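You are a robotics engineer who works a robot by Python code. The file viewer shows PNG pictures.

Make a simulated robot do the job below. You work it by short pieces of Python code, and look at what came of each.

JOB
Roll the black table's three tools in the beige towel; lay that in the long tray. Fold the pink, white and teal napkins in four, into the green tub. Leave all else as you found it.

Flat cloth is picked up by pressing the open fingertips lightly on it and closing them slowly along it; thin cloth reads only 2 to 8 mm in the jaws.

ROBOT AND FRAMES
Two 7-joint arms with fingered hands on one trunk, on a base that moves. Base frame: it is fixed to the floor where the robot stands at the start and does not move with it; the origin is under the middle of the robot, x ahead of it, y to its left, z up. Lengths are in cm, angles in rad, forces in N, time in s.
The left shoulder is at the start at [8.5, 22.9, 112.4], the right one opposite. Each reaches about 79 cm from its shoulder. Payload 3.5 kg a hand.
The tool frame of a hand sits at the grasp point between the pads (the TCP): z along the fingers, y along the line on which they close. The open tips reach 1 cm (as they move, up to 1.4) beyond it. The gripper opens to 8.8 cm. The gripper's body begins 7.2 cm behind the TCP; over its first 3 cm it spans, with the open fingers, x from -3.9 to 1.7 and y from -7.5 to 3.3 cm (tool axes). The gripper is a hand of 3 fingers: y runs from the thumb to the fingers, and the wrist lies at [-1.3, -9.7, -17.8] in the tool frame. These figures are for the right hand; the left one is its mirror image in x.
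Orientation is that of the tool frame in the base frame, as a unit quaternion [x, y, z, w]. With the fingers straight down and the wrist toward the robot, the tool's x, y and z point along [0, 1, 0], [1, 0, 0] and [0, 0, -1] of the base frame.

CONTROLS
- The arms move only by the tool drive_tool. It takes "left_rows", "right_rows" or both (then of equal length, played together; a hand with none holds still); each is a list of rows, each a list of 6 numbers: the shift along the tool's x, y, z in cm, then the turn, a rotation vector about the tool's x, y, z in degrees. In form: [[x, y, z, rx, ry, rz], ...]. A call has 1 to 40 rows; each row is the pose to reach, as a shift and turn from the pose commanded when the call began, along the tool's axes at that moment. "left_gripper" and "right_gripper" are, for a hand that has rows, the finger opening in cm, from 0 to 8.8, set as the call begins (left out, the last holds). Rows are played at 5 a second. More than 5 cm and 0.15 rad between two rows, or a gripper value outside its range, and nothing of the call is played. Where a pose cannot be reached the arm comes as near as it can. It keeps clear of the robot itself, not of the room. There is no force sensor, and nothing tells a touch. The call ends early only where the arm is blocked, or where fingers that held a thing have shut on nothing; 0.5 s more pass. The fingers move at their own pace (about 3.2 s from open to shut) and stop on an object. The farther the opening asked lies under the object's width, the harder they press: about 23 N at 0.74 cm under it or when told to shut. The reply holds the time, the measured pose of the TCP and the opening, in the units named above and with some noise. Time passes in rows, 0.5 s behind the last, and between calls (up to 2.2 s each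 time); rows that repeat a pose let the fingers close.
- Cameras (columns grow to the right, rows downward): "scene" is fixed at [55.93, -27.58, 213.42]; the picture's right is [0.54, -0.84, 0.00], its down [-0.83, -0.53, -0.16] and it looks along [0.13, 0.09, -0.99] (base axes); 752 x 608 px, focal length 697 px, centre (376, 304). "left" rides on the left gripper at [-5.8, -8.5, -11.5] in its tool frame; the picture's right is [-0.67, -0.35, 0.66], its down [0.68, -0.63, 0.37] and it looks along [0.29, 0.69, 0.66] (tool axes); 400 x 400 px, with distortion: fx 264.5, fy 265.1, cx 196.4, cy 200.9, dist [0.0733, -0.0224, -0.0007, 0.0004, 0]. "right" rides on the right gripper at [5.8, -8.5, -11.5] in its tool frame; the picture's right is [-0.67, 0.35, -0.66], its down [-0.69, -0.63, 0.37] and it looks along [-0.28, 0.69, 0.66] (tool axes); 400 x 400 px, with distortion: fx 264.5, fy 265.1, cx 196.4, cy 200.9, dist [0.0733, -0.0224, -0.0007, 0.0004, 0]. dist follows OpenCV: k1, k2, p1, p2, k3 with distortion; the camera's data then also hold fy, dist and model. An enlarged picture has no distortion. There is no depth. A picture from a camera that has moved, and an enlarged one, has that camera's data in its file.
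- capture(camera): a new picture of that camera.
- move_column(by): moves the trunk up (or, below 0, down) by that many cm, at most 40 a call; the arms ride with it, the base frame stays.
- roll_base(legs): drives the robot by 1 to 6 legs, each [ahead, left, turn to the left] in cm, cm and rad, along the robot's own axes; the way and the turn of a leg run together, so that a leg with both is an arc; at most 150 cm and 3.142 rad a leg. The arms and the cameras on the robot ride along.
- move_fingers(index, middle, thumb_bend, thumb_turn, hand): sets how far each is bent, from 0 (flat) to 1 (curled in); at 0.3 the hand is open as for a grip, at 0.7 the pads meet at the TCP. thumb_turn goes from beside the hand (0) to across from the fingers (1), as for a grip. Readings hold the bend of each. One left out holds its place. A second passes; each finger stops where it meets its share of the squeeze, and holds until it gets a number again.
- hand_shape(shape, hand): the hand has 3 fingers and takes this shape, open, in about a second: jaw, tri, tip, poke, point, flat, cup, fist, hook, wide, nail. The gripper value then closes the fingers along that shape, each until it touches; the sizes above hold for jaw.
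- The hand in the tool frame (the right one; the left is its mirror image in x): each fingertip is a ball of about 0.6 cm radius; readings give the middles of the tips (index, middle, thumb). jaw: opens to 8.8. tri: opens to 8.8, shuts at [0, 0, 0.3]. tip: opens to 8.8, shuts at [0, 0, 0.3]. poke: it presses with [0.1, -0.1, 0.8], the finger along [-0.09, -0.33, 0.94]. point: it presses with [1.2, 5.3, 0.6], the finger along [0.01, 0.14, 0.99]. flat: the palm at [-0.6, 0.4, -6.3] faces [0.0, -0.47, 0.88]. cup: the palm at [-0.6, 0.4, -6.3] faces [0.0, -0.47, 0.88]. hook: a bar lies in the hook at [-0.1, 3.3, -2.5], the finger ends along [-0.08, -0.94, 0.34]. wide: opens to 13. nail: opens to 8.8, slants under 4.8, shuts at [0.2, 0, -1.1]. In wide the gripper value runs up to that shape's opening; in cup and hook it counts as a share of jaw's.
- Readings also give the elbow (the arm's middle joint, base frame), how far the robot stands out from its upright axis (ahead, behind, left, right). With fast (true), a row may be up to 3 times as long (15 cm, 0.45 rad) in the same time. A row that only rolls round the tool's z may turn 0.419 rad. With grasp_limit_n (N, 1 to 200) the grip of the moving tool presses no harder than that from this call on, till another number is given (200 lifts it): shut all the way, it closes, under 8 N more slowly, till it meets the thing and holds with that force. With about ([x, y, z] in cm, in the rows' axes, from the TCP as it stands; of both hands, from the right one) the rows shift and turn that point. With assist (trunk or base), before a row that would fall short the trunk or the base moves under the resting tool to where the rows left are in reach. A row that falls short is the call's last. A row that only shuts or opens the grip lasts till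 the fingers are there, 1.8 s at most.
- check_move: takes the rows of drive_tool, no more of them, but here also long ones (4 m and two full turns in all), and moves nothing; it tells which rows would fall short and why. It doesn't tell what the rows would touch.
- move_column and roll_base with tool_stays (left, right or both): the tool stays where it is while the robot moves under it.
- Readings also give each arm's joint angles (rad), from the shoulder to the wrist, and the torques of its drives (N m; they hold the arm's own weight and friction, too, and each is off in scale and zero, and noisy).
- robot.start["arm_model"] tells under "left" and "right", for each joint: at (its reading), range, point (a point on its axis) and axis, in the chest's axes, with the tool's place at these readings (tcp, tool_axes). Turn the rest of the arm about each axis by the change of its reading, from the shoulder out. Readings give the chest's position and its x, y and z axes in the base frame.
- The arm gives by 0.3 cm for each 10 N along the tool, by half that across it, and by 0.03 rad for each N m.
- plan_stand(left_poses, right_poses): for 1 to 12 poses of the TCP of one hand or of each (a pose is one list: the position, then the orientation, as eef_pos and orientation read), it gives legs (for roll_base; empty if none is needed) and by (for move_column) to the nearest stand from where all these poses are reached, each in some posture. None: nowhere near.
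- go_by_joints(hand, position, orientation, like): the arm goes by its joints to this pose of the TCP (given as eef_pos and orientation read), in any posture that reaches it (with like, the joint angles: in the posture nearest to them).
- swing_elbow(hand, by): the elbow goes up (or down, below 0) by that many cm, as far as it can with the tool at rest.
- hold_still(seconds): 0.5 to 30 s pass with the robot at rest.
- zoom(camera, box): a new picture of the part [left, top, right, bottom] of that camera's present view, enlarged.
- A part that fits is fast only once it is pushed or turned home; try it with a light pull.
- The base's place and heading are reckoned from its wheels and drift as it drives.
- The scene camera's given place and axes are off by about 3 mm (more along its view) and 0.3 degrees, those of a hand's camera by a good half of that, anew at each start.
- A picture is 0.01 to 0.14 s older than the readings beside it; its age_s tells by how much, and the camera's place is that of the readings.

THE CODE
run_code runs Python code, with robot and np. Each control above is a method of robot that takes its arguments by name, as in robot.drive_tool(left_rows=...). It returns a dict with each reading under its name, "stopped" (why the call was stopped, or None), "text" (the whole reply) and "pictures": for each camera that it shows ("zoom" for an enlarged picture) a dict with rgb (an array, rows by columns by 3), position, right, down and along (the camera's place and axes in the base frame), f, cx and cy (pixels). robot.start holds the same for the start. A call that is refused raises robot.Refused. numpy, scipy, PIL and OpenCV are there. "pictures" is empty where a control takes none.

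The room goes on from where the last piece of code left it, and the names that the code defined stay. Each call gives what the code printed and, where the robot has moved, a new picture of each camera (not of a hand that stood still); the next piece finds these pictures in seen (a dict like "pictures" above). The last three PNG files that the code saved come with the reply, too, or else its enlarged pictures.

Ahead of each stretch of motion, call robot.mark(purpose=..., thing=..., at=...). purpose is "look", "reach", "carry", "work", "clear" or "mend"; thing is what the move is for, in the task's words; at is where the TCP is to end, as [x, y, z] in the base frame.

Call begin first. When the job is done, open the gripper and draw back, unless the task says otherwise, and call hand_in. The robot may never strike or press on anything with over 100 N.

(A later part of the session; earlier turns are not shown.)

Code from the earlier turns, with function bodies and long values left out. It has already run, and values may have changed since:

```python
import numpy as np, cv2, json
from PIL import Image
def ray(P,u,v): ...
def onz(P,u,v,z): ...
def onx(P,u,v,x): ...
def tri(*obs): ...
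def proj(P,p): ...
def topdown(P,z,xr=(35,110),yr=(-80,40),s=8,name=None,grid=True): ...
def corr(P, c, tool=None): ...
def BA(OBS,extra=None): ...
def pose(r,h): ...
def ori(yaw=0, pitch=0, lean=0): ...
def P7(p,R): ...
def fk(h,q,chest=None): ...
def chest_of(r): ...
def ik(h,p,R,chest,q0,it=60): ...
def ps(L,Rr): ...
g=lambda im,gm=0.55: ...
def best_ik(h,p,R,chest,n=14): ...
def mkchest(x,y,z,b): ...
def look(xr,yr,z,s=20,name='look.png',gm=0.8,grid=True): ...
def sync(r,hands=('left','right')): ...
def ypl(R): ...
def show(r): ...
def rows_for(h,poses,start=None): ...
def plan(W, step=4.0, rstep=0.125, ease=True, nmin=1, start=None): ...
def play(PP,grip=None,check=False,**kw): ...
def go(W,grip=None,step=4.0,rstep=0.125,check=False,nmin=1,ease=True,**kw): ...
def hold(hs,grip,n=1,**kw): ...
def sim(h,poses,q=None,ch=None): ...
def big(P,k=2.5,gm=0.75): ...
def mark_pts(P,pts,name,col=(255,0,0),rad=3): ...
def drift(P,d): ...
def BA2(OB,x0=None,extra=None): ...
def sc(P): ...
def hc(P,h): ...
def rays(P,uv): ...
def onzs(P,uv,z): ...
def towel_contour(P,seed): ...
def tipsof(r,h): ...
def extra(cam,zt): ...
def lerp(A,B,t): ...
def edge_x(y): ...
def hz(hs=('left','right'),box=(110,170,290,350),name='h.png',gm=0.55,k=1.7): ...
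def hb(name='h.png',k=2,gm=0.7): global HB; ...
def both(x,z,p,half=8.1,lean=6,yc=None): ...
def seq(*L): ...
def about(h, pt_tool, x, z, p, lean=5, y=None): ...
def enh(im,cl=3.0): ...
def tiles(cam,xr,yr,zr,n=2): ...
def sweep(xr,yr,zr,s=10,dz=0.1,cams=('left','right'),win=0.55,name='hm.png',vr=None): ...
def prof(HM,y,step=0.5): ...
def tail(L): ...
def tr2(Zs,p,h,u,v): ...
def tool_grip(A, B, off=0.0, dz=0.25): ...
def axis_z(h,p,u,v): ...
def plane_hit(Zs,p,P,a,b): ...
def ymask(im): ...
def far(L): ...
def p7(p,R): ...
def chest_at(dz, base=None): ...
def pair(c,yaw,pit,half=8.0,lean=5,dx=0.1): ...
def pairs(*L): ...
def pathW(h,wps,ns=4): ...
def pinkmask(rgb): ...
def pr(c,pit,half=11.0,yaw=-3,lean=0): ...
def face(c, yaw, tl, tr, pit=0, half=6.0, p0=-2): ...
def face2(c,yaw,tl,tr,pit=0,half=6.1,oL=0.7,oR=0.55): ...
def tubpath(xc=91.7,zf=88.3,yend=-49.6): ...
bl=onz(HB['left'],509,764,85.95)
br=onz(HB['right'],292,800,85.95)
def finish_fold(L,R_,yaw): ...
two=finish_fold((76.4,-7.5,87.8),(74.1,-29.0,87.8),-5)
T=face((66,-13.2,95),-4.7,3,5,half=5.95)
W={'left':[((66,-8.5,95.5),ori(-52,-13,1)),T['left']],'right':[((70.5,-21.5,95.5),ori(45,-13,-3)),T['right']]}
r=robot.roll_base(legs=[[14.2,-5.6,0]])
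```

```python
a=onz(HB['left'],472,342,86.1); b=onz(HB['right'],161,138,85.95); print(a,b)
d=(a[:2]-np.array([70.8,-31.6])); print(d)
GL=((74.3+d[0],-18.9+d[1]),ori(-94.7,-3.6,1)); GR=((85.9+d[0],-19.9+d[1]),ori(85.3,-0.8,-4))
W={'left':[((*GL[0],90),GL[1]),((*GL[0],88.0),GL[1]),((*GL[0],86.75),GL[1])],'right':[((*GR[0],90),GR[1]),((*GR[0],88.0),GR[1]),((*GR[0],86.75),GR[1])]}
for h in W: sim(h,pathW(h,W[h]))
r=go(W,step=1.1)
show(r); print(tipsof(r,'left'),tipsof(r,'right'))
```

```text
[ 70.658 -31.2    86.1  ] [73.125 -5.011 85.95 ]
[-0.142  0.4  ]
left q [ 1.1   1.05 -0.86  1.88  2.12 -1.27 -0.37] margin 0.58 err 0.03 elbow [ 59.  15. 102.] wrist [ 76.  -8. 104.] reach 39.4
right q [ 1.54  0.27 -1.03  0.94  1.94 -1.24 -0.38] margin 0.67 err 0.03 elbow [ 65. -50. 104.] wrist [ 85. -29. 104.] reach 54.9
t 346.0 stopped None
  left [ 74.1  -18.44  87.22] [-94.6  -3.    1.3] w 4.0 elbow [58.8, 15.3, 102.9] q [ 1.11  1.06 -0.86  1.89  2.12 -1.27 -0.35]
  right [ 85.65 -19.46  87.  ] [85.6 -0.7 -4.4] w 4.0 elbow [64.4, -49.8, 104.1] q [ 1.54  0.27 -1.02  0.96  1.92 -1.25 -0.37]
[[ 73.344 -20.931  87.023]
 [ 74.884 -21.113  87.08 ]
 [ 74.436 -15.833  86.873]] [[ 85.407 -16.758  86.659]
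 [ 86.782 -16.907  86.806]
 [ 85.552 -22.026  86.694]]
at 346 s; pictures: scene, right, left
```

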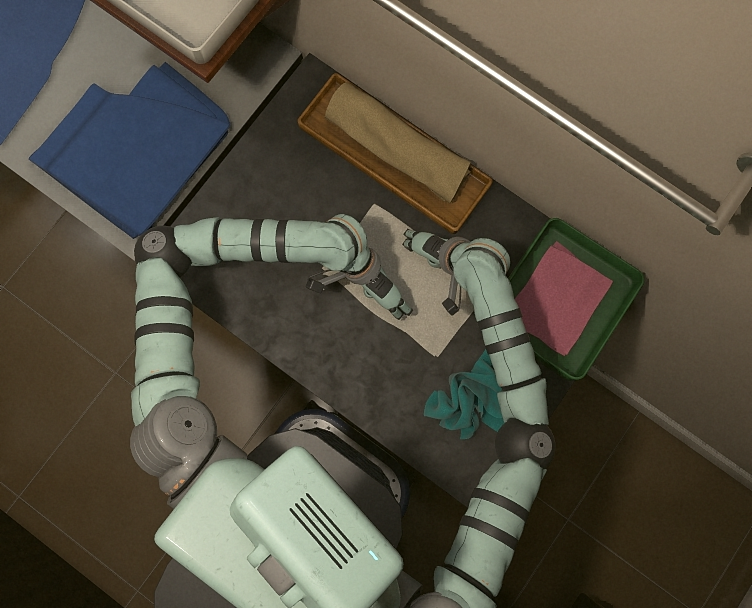

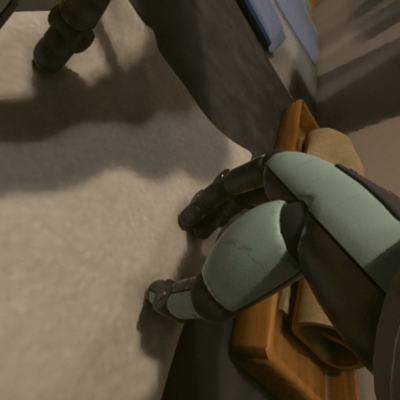

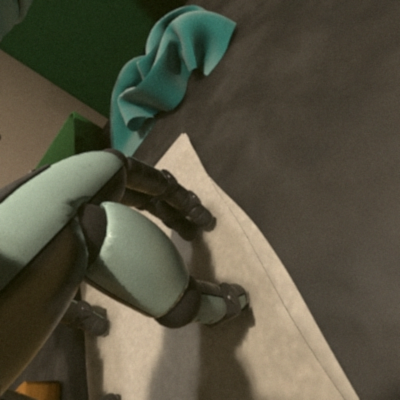

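```python
robot.mark(purpose='work',thing='white napkin: pinch the middle line, second fold',at=[80,-19,87])
W={'left':[((*GL[0],86.72),ori(-94.7,-2.6,1))],'right':[((*GR[0],86.68),ori(85.3,-0.8,-4))]}
r=go(W,grip={'left':0,'right':0},nmin=9,grasp_limit_n=12)
show(r); print(tipsof(r,'left'),tipsof(r,'right'))
Zs,im=look((62,95),(-38,2),86,22,'a.png',gm=0.9)
hz(box=(150,200,280,320),gm=0.7)
```

```text
t 348.2 stopped None
  left [ 74.1  -18.56  87.15] [-94.4  -2.5   1.2] w 1.08 elbow [59.0, 15.1, 102.9] q [ 1.12  1.06 -0.87  1.89  2.11 -1.28 -0.34]
  right [ 85.64 -19.42  87.09] [85.6 -0.7 -4.4] w 0.0 elbow [64.4, -49.8, 104.1] q [ 1.54  0.27 -1.02  0.96  1.92 -1.25 -0.37]
[[ 73.562 -18.436  86.974]
 [ 74.953 -18.532  86.754]
 [ 74.425 -15.949  86.829]] [[ 85.158 -19.188  86.793]
 [ 86.632 -19.464  86.837]
 [ 85.688 -20.503  86.805]]
at 349 s; pictures: scene, right, left, a.png, h.png
```

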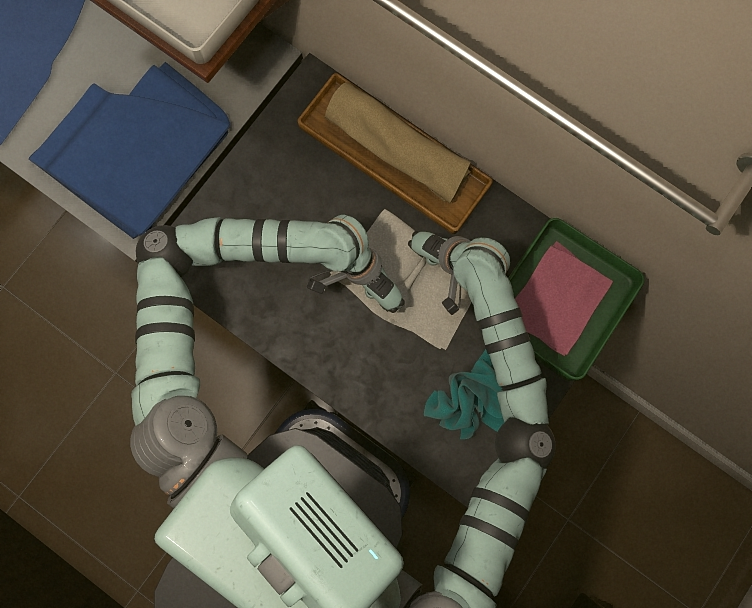

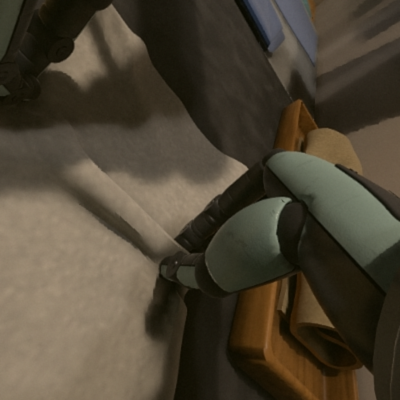

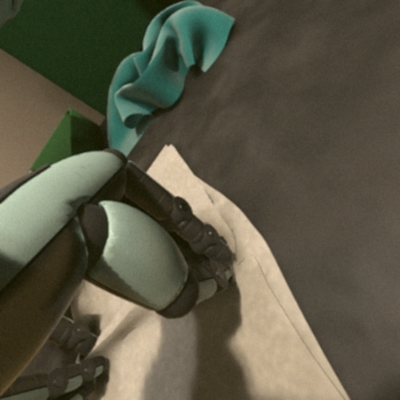

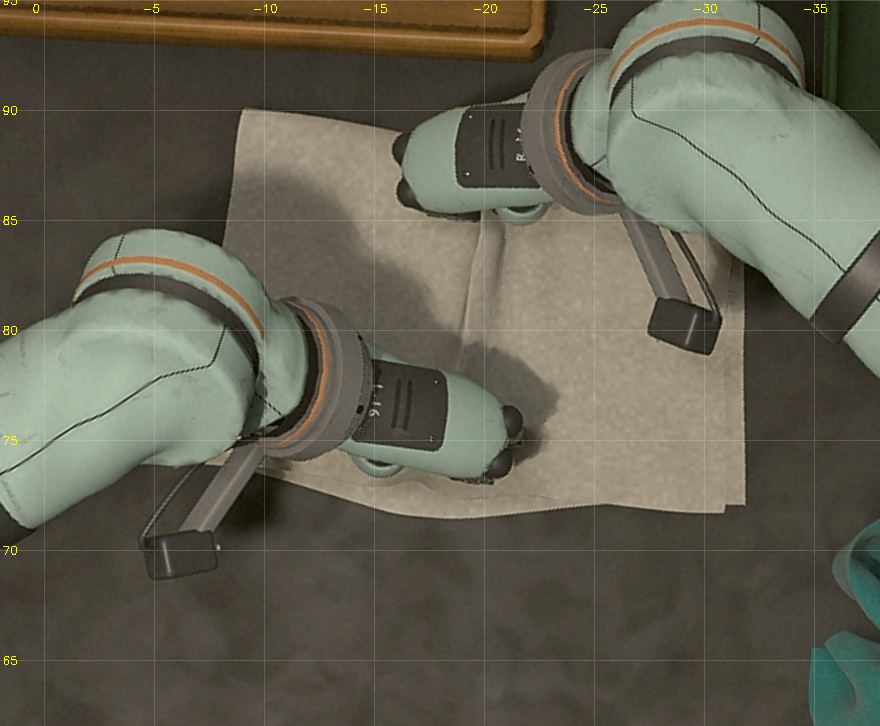

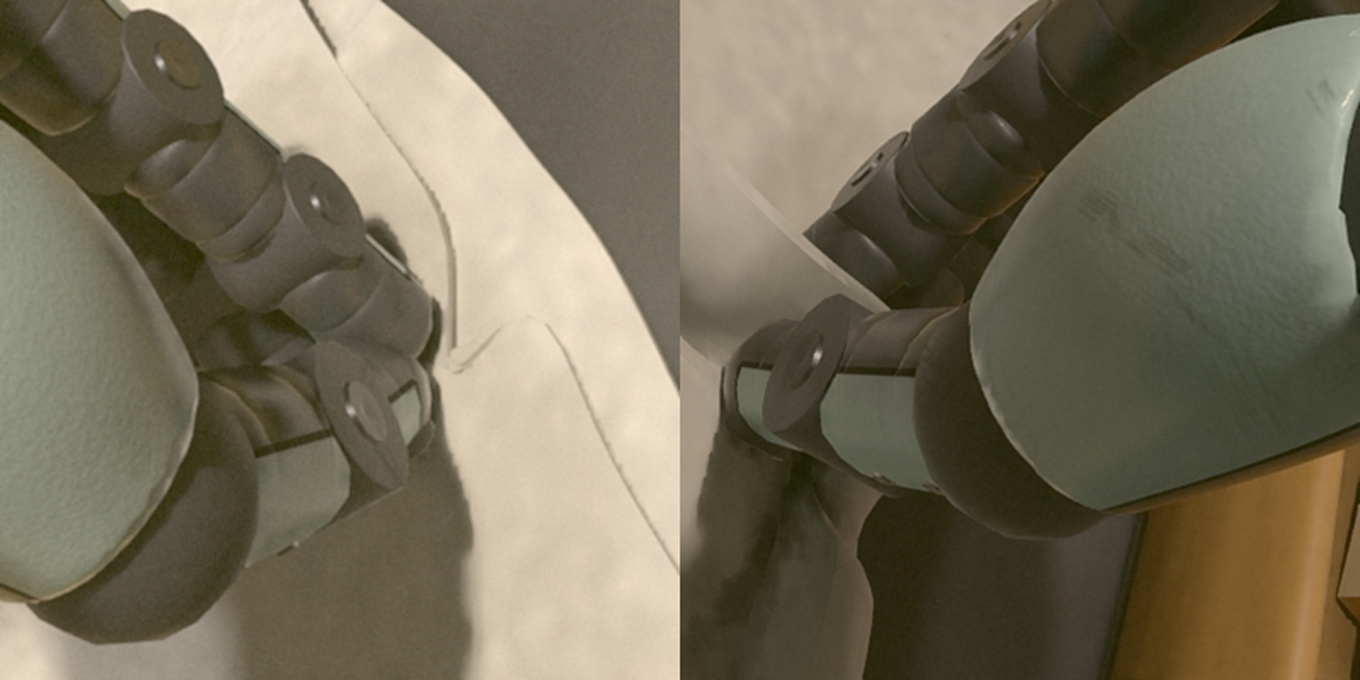

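```python
robot.mark(purpose='mend',thing='white napkin: left pinch again',at=[74.3,-18.5,87])
OL=ori(-94.7,-0.8,0)
r=go({'left':[((74.2,-18.5,88.3),ori(-94.7,-2,1))]},step=0.8)
r=go({'left':[((74.45,-18.4,88.3),OL)]},grip={'left':4.2},nmin=7)
r=go({'left':[((74.45,-18.4,86.8),OL)]},step=0.7)
show(r); print(tipsof(r,'left'),r['left_fingertips'])
hz(box=(150,190,290,330),gm=0.7)
zr=robot.zoom(camera='right',box=[0,0,130,130])['pictures']['zoom']; Image.fromarray(cv2.resize(g(zr['rgb'],0.5),(680,680))).save('z2.png')
```

```text
t 353.4 stopped None
  left [ 74.45 -18.49  87.11] [-94.4  -0.6   0. ] w 4.12 elbow [59.6, 14.6, 103.3] q [ 1.15  1.05 -0.9   1.86  2.12 -1.31 -0.31]
  right [ 85.71 -19.41  87.11] [85.4 -0.9 -4.6] w 0.0 elbow [64.4, -49.8, 104.1] q [ 1.54  0.27 -1.02  0.96  1.92 -1.25 -0.37]
[[ 73.781 -21.08   86.806]
 [ 75.172 -21.126  86.776]
 [ 74.592 -15.706  86.792]] [[-0.47, 2.63, 0.33], [0.92, 2.57, 0.36], [-0.07, -2.79, 0.29]]
at 353 s; pictures: scene, left, h.png, z2.png
```

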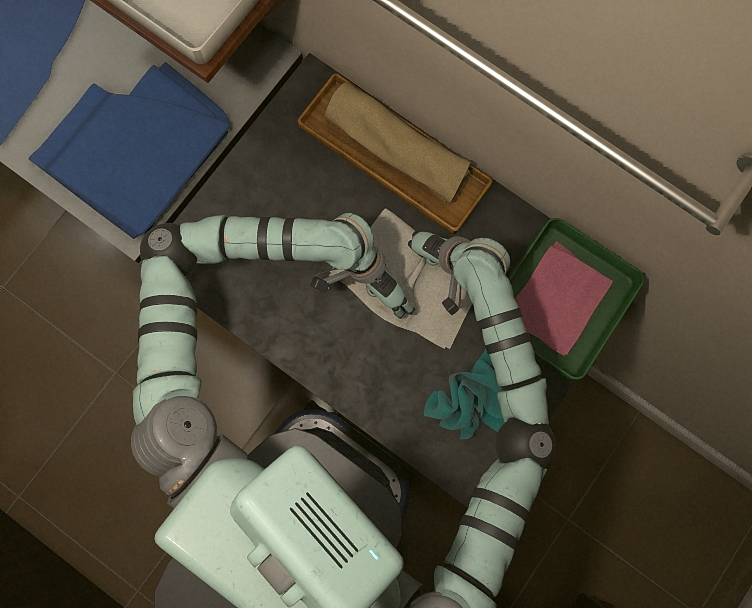

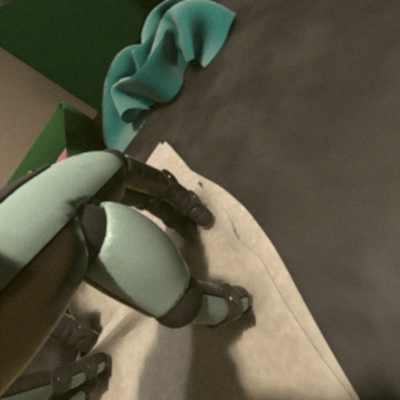

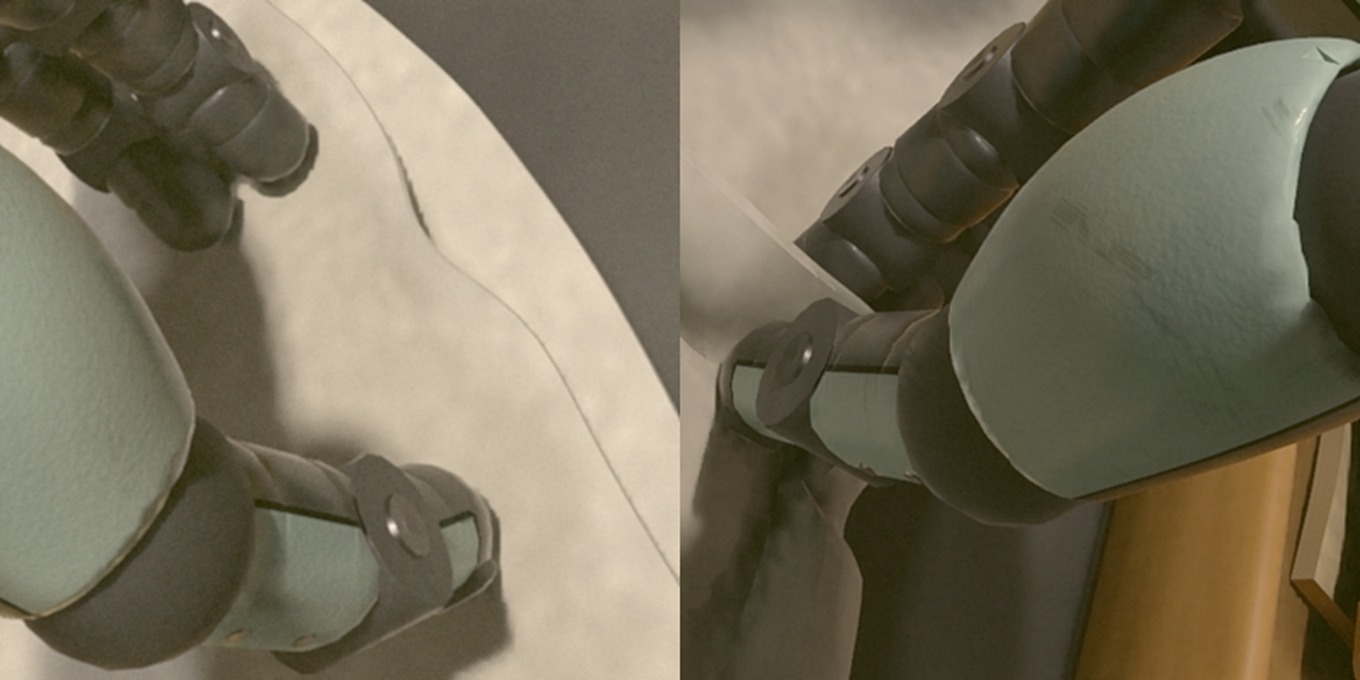

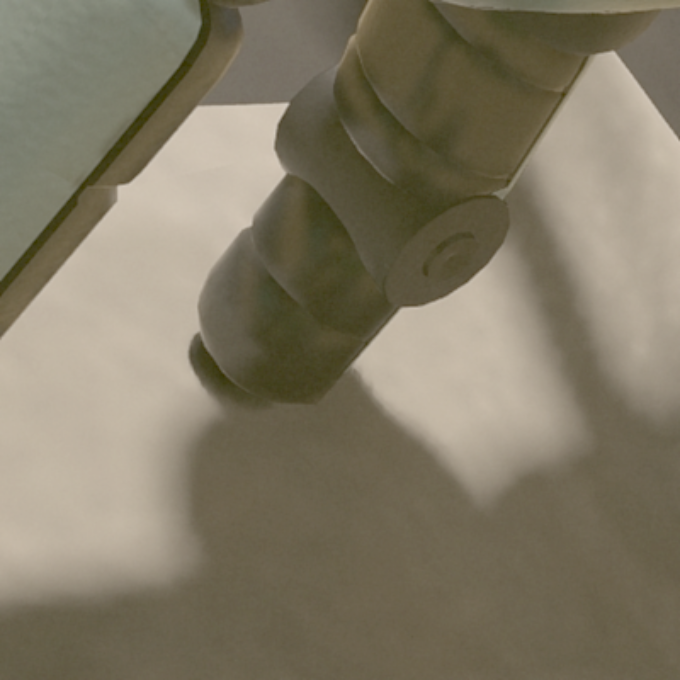

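```python
r=go({'left':[((74.45,-18.4,86.76),ori(-94.7,0.2,0))]},grip={'left':0},nmin=10,grasp_limit_n=12)
show(r); print(tipsof(r,'left'),tipsof(r,'right'))
Zs,im=look((62,95),(-38,2),86,22,'a.png',gm=0.9)
hz(box=(150,200,280,320),gm=0.7)
```

```text
t 355.9 stopped None
  left [ 74.4  -18.49  87.15] [-94.4   0.1   0.3] w 0.0 elbow [59.7, 14.5, 103.5] q [ 1.16  1.05 -0.9   1.87  2.11 -1.32 -0.29]
  right [ 85.7  -19.41  87.11] [85.4 -0.9 -4.6] w 0.0 elbow [64.4, -49.8, 104.1] q [ 1.54  0.27 -1.02  0.96  1.92 -1.25 -0.37]
[[ 74.29  -18.772  86.819]
 [ 75.487 -18.723  86.826]
 [ 74.569 -17.349  86.913]] [[ 85.46  -19.277  86.851]
 [ 86.388 -19.339  86.765]
 [ 85.652 -20.545  86.815]]
at 356 s; pictures: scene, left, a.png, h.png
```

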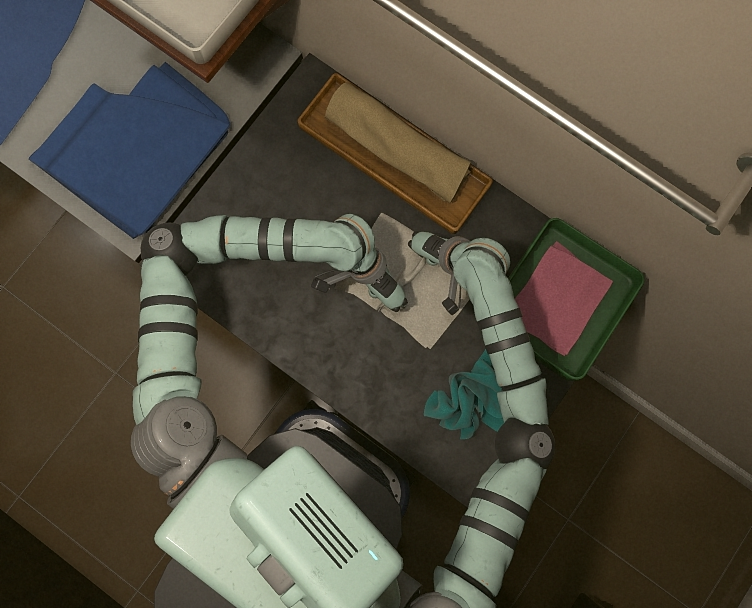

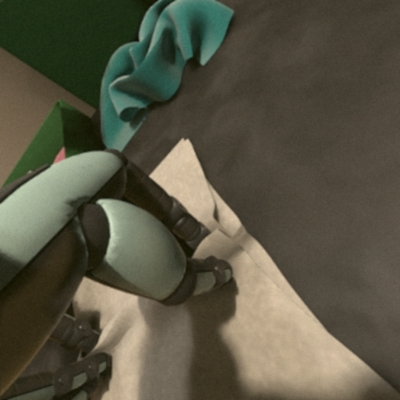

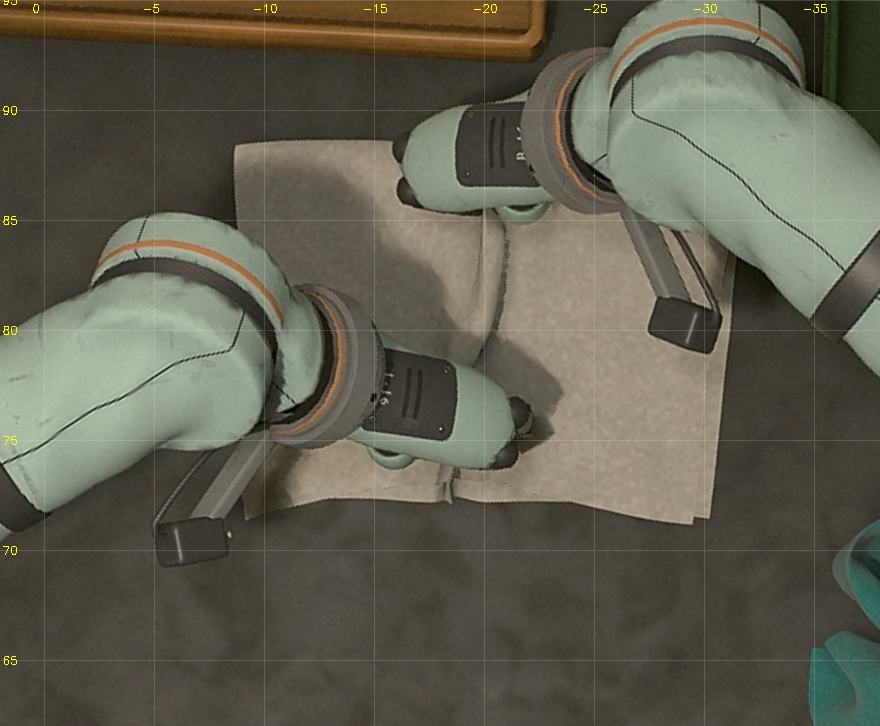

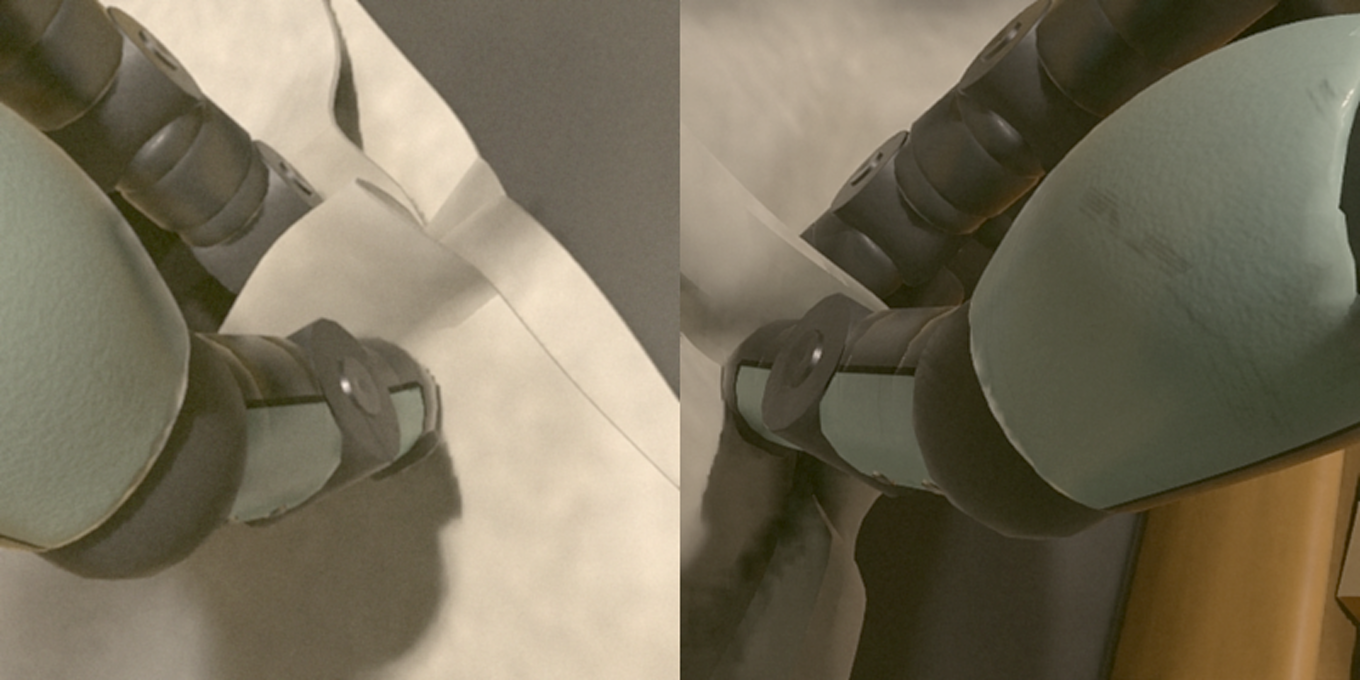

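```python
robot.mark(purpose='carry',thing='white napkin, folded in four, to the green tub',at=[91.5,-49,89])
def f3(c,yaw,tl,tr,pit=0): return face2(c,yaw,tl,tr,pit,half=5.7,oL=0.45,oR=0.5)
W={'left':[((74.45,-18.4,89),ori(-94.7,-0.5,0))],'right':[((*GR[0],89),ori(85.3,-1,-4))]}
W2_=pairs(f3((80.1,-19.0,94),-5,3,8),f3((80.5,-19.3,98.5),-4,6,12),f3((82,-21,101.3),-3,9,17))
r=go({h:W[h]+W2_[h] for h in W},step=1.2)
show(r); print(tipsof(r,'left'),tipsof(r,'right'))
Zs,im=look((64,98),(-36,-4),95,24,'a.png',gm=0.9)
hb()
```

```text
t 359.5 stopped None
  left [ 76.34 -21.22 101.26] [-93.1  -2.1   8.8] w 0.0 elbow [61.7, 13.2, 110.6] q [ 1.44  1.09 -0.83  1.89  2.22 -1.4  -0.11]
  right [ 87.68 -20.84 101.33] [ 87.   -1.8 -17.2] w 0.0 elbow [65.2, -52.7, 111.5] q [ 1.74  0.43 -0.98  1.14  1.92 -1.31 -0.26]
[[ 76.21  -21.466 100.907]
 [ 77.332 -21.48  101.119]
 [ 76.518 -20.087 100.994]] [[ 87.538 -20.62  100.954]
 [ 88.729 -20.976 101.371]
 [ 87.685 -21.842 101.012]]
at 360 s; pictures: scene, right, left, a.png, h.png
```

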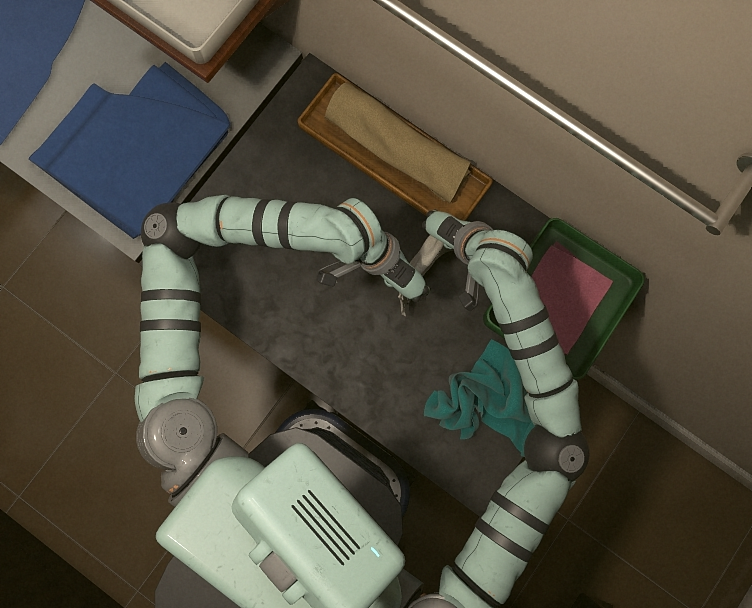

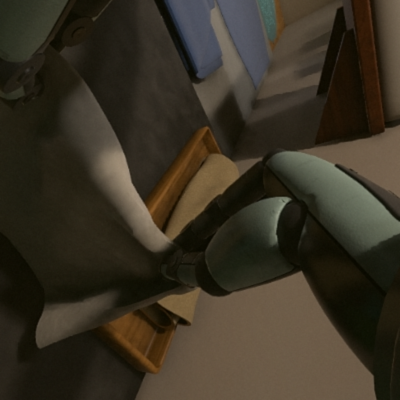

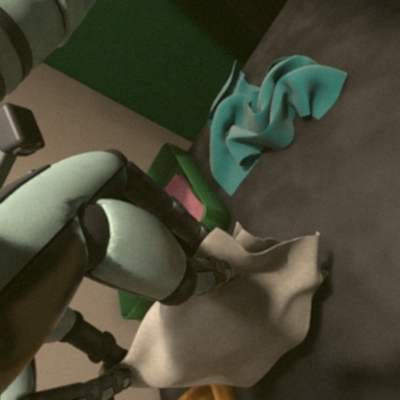

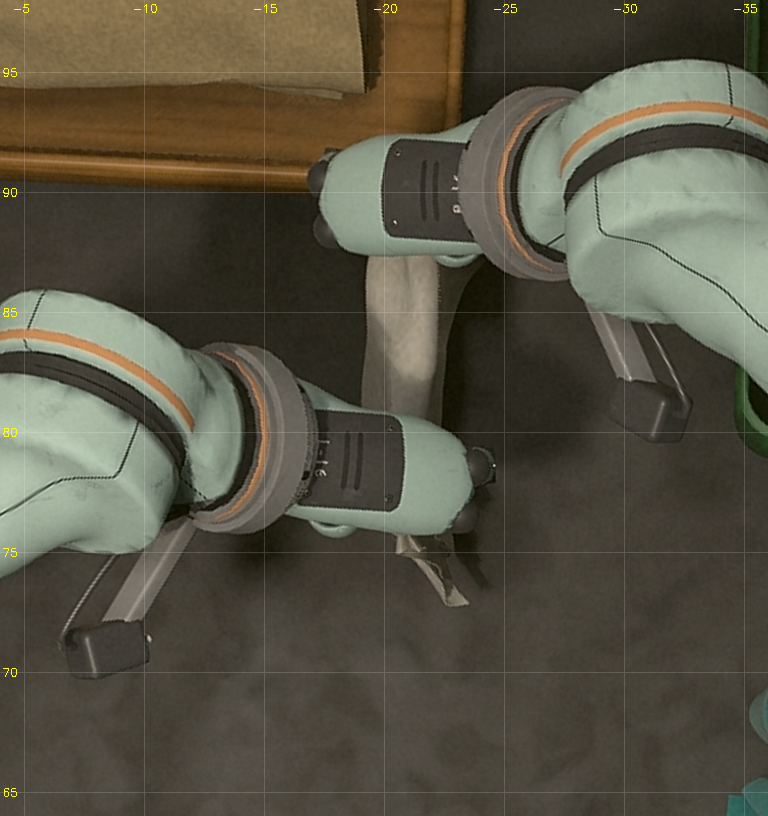

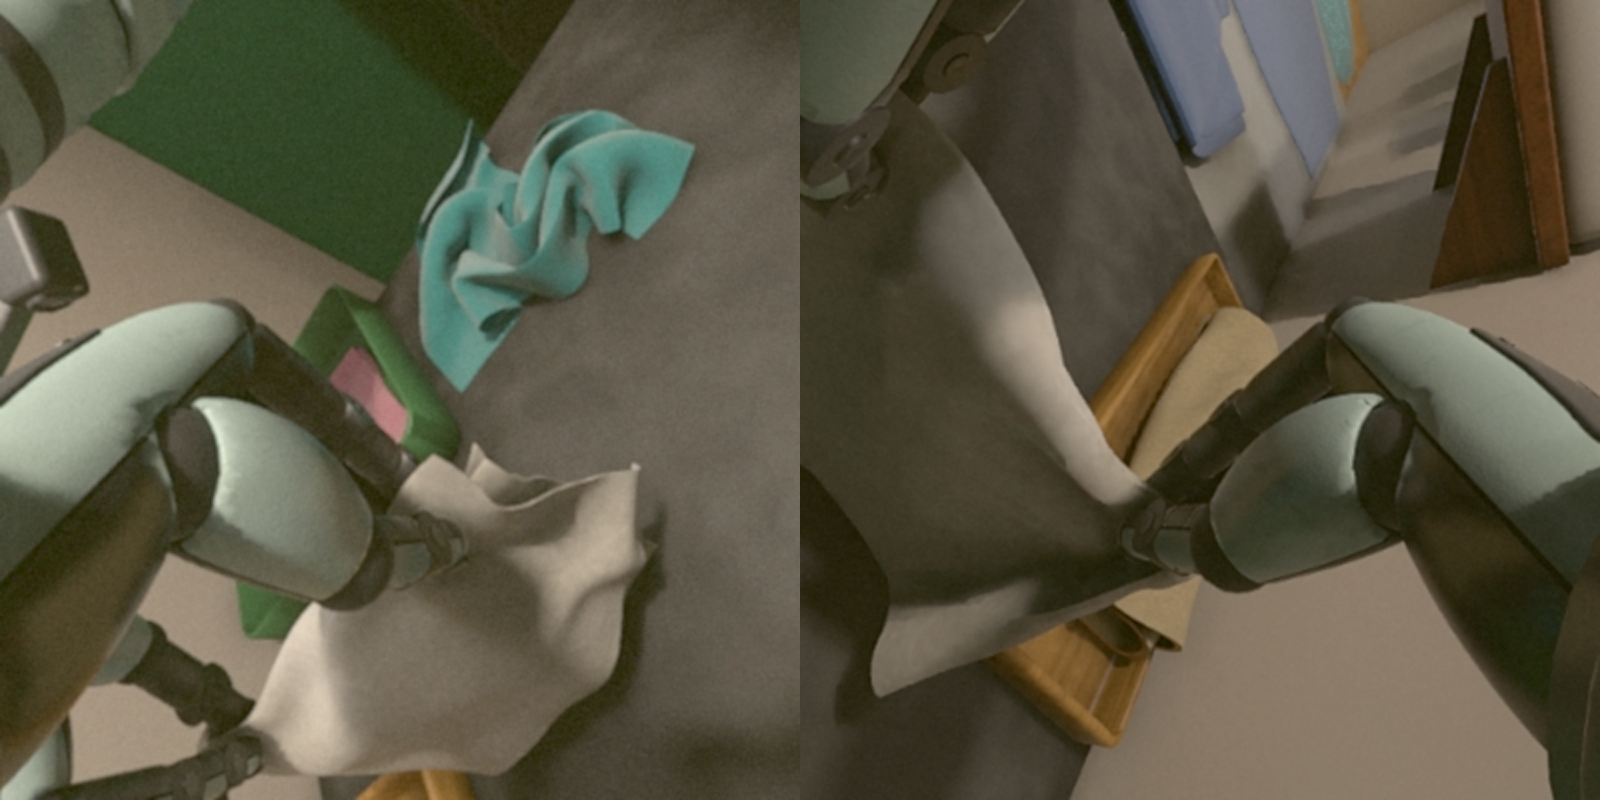

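```python
def f3(c,yaw,tl,tr,pit=0): return face2(c,yaw,tl,tr,pit,half=5.85,oL=0.45,oR=0.5)
xc=91.7
W=pairs(f3((xc-3.8,-26,101.3),-2,13,23),f3((xc+0.2,-32.5,100.3),-2,16,27),f3((xc+0.2,-39,98.3),-2,17,27),f3((xc,-44.3,95.0),-2,18,26,1))
go(W,step=1.5,check=True)
r=go(W,step=1.5)
show(r)
Zs,im=look((74,108),(-60,-26),88,24,'a.png',gm=0.7)
```

```text
21 rows; every row is in reach
left fingertips at the last pose, as now bent (base frame): [[85.8, -44.8, 94.7], [86.9, -44.8, 95.0], [86.1, -43.5, 94.7]]
right fingertips at the last pose, as now bent (base frame): [[97.5, -43.9, 94.7], [98.6, -44.1, 95.2], [97.7, -45.1, 94.7]]
t 365.6 stopped None
  left [ 85.91 -44.63  95.  ] [-91.8  -0.9  17.8] w 0.0 elbow [67.1, -10.0, 108.0] q [ 1.66  0.3  -1.01  1.1   1.74 -1.21 -0.24]
  right [ 97.57 -44.07  95.02] [ 88.  -3. -26.] w 0.0 elbow [62.9, -62.3, 106.3] q [ 1.46  0.67 -0.74  0.91  2.04 -1.35 -0.98]
at 366 s; pictures: scene, right, left, a.png
```

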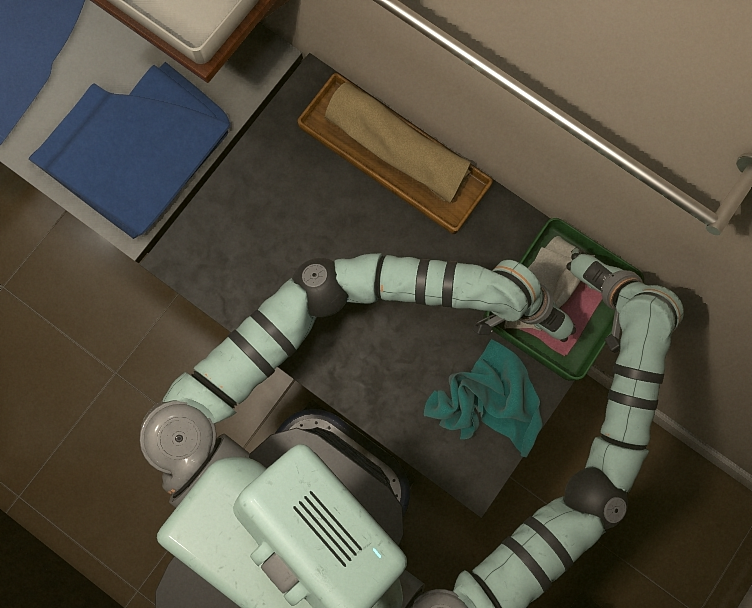

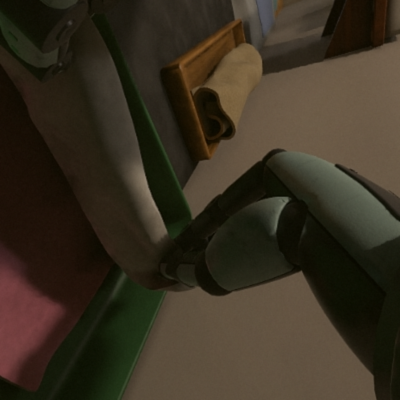

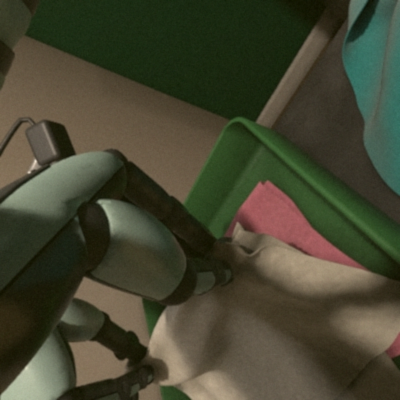

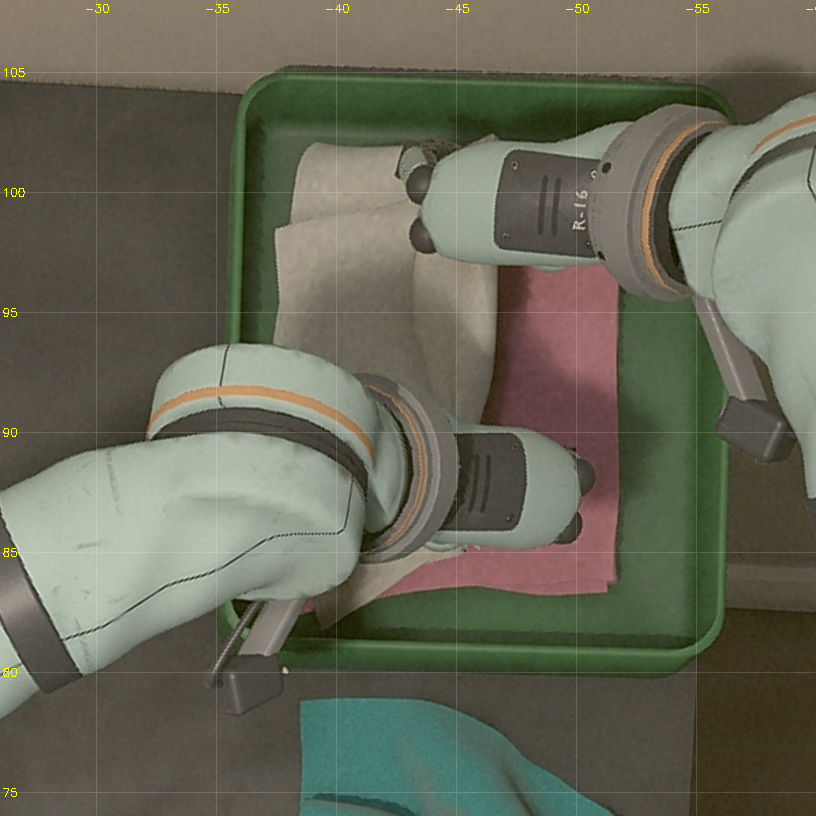

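```python
hb(gm=0.55)
zl=robot.zoom(camera='left',box=[190,190,400,400])['pictures']['zoom']
Image.fromarray(enh(cv2.resize(g(zl['rgb'],0.6),(900,900)),2)).save('z2.png')
Zs,im=look((78,106),(-53,-33),88,34,'a.png',gm=0.6)
```

```text
at 366 s; pictures: h.png, z2.png, a.png
```

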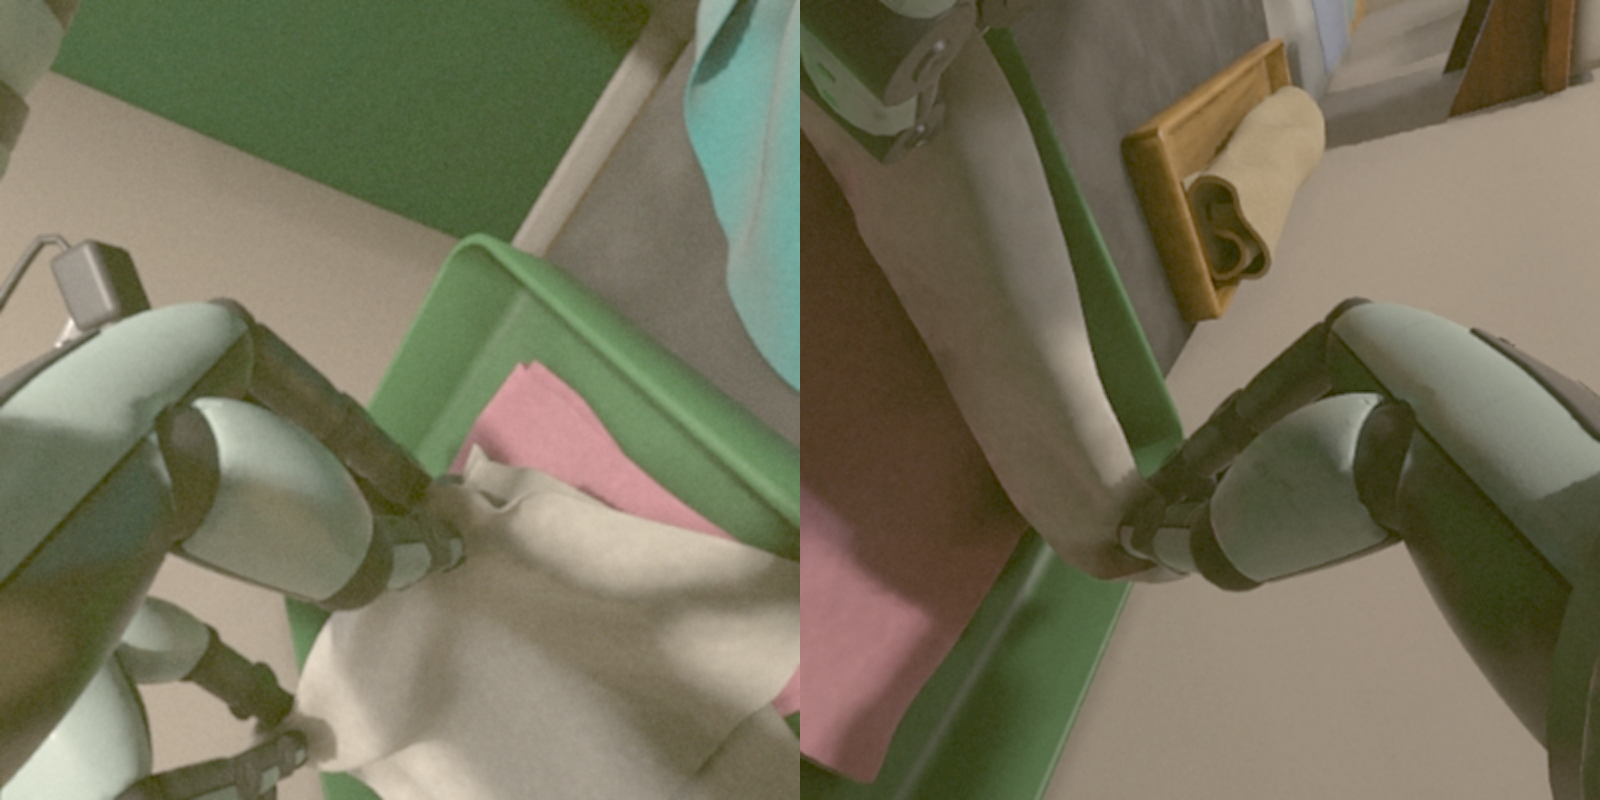

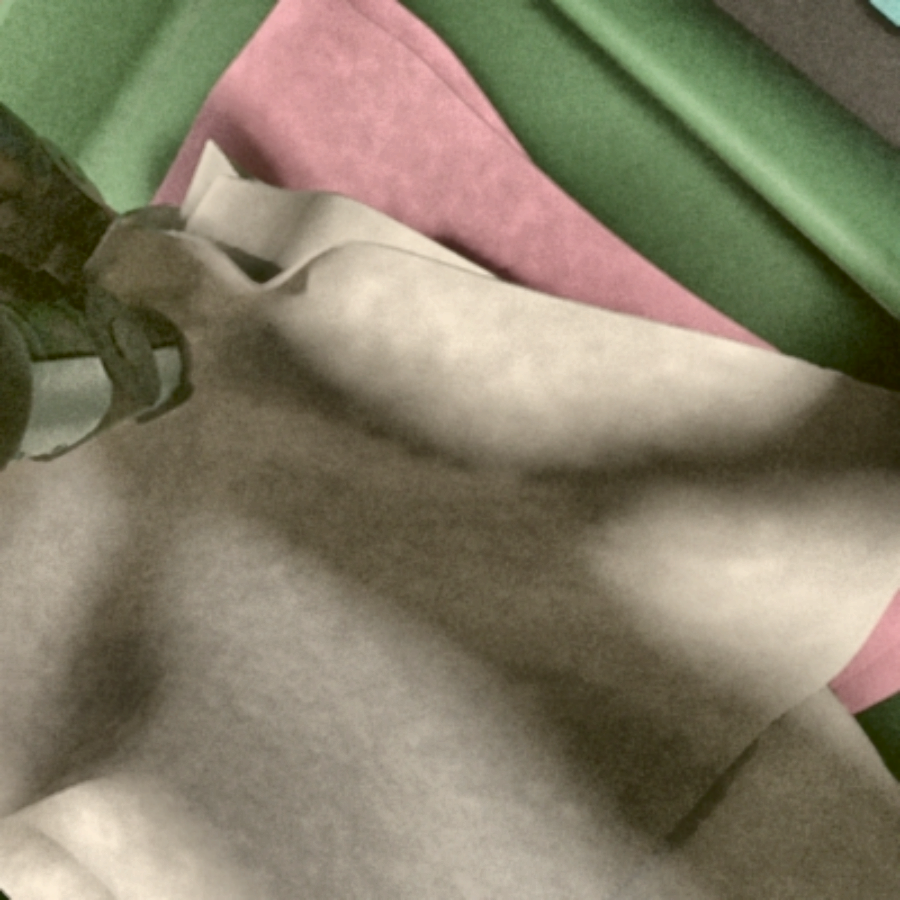

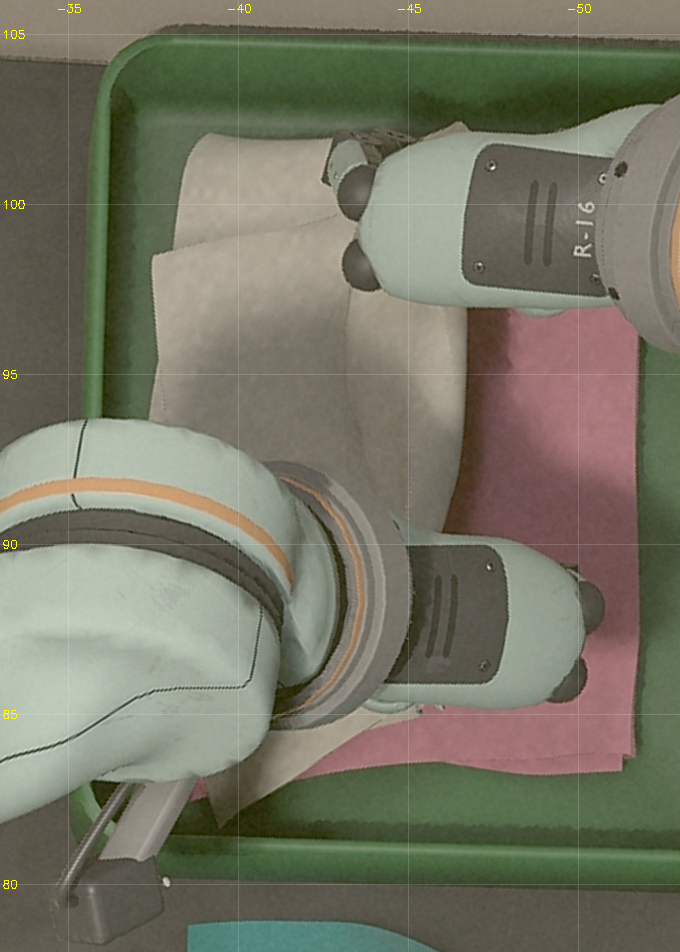

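```python
robot.mark(purpose='mend',thing='white napkin: back to the table to square its halves',at=[77,-14.3,88])
W=pairs(f3((91.7,-43,99),-2,17,27),f3((91.3,-37,101.8),-2,16,27),f3((85,-31.8,101.6),-3,11,19),f3((78.2,-30,100.4),-3,6,11),f3((77,-24,97.2),-3,4,9),f3((77,-17.8,92.3),-3,3,8,-3),f3((77,-14.3,88.0),-3,3,8,-8))
for k in (2,4,7):
    for h in W: sim(h,pathW(h,W[h][:k]))
r=go(W,step=1.6)
show(r)
Zs,im=look((62,95),(-34,-4),86.5,26,'a.png',gm=0.9)
hb()
```

```text
left q [ 1.67  0.54 -0.93  1.3   1.93 -1.37 -0.19] margin 0.71 err 0.02 elbow [ 68.  -3. 111.] wrist [ 82. -27. 119.] reach 50.3
right q [ 1.63  0.58 -0.8   0.89  2.   -1.36 -0.8 ] margin 0.82 err 0.03 elbow [ 65. -58. 110.] wrist [ 90. -47. 118.] reach 55.4
left q [ 1.54  0.86 -0.92  1.91  2.06 -1.37  0.15] margin 0.60 err 0.02 elbow [ 65.   7. 110.] wrist [ 72. -20. 118.] reach 38.5
right q [ 1.6   0.68 -0.92  1.42  2.07 -1.41 -0.21] margin 0.79 err 0.03 elbow [ 64. -61. 110.] wrist [ 81. -40. 118.] reach 48.3
left q [ 0.87  1.23 -0.67  2.04  2.19 -1.16 -0.51] margin 0.44 err 0.02 elbow [ 53.  20. 103.] wrist [ 72.  -2. 104.] reach 35.8
right q [ 1.65  0.14 -1.11  0.93  1.84 -1.27 -0.22] margin 0.54 err 0.03 elbow [ 64. -45. 106.] wrist [ 81. -22. 107.] reach 55.1
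t 373.0 stopped None
  left [ 71.16 -14.51  88.05] [-93.1  -9.9   2.9] w 0.0 elbow [53.4, 20.0, 103.2] q [ 0.89  1.24 -0.7   2.05  2.19 -1.14 -0.5 ]
  right [ 82.9  -14.16  87.89] [87.1  5.9 -8.1] w 0.0 elbow [64.2, -45.4, 106.2] q [ 1.65  0.15 -1.11  0.96  1.83 -1.27 -0.21]
at 373 s; pictures: scene, right, left, a.png, h.png
```

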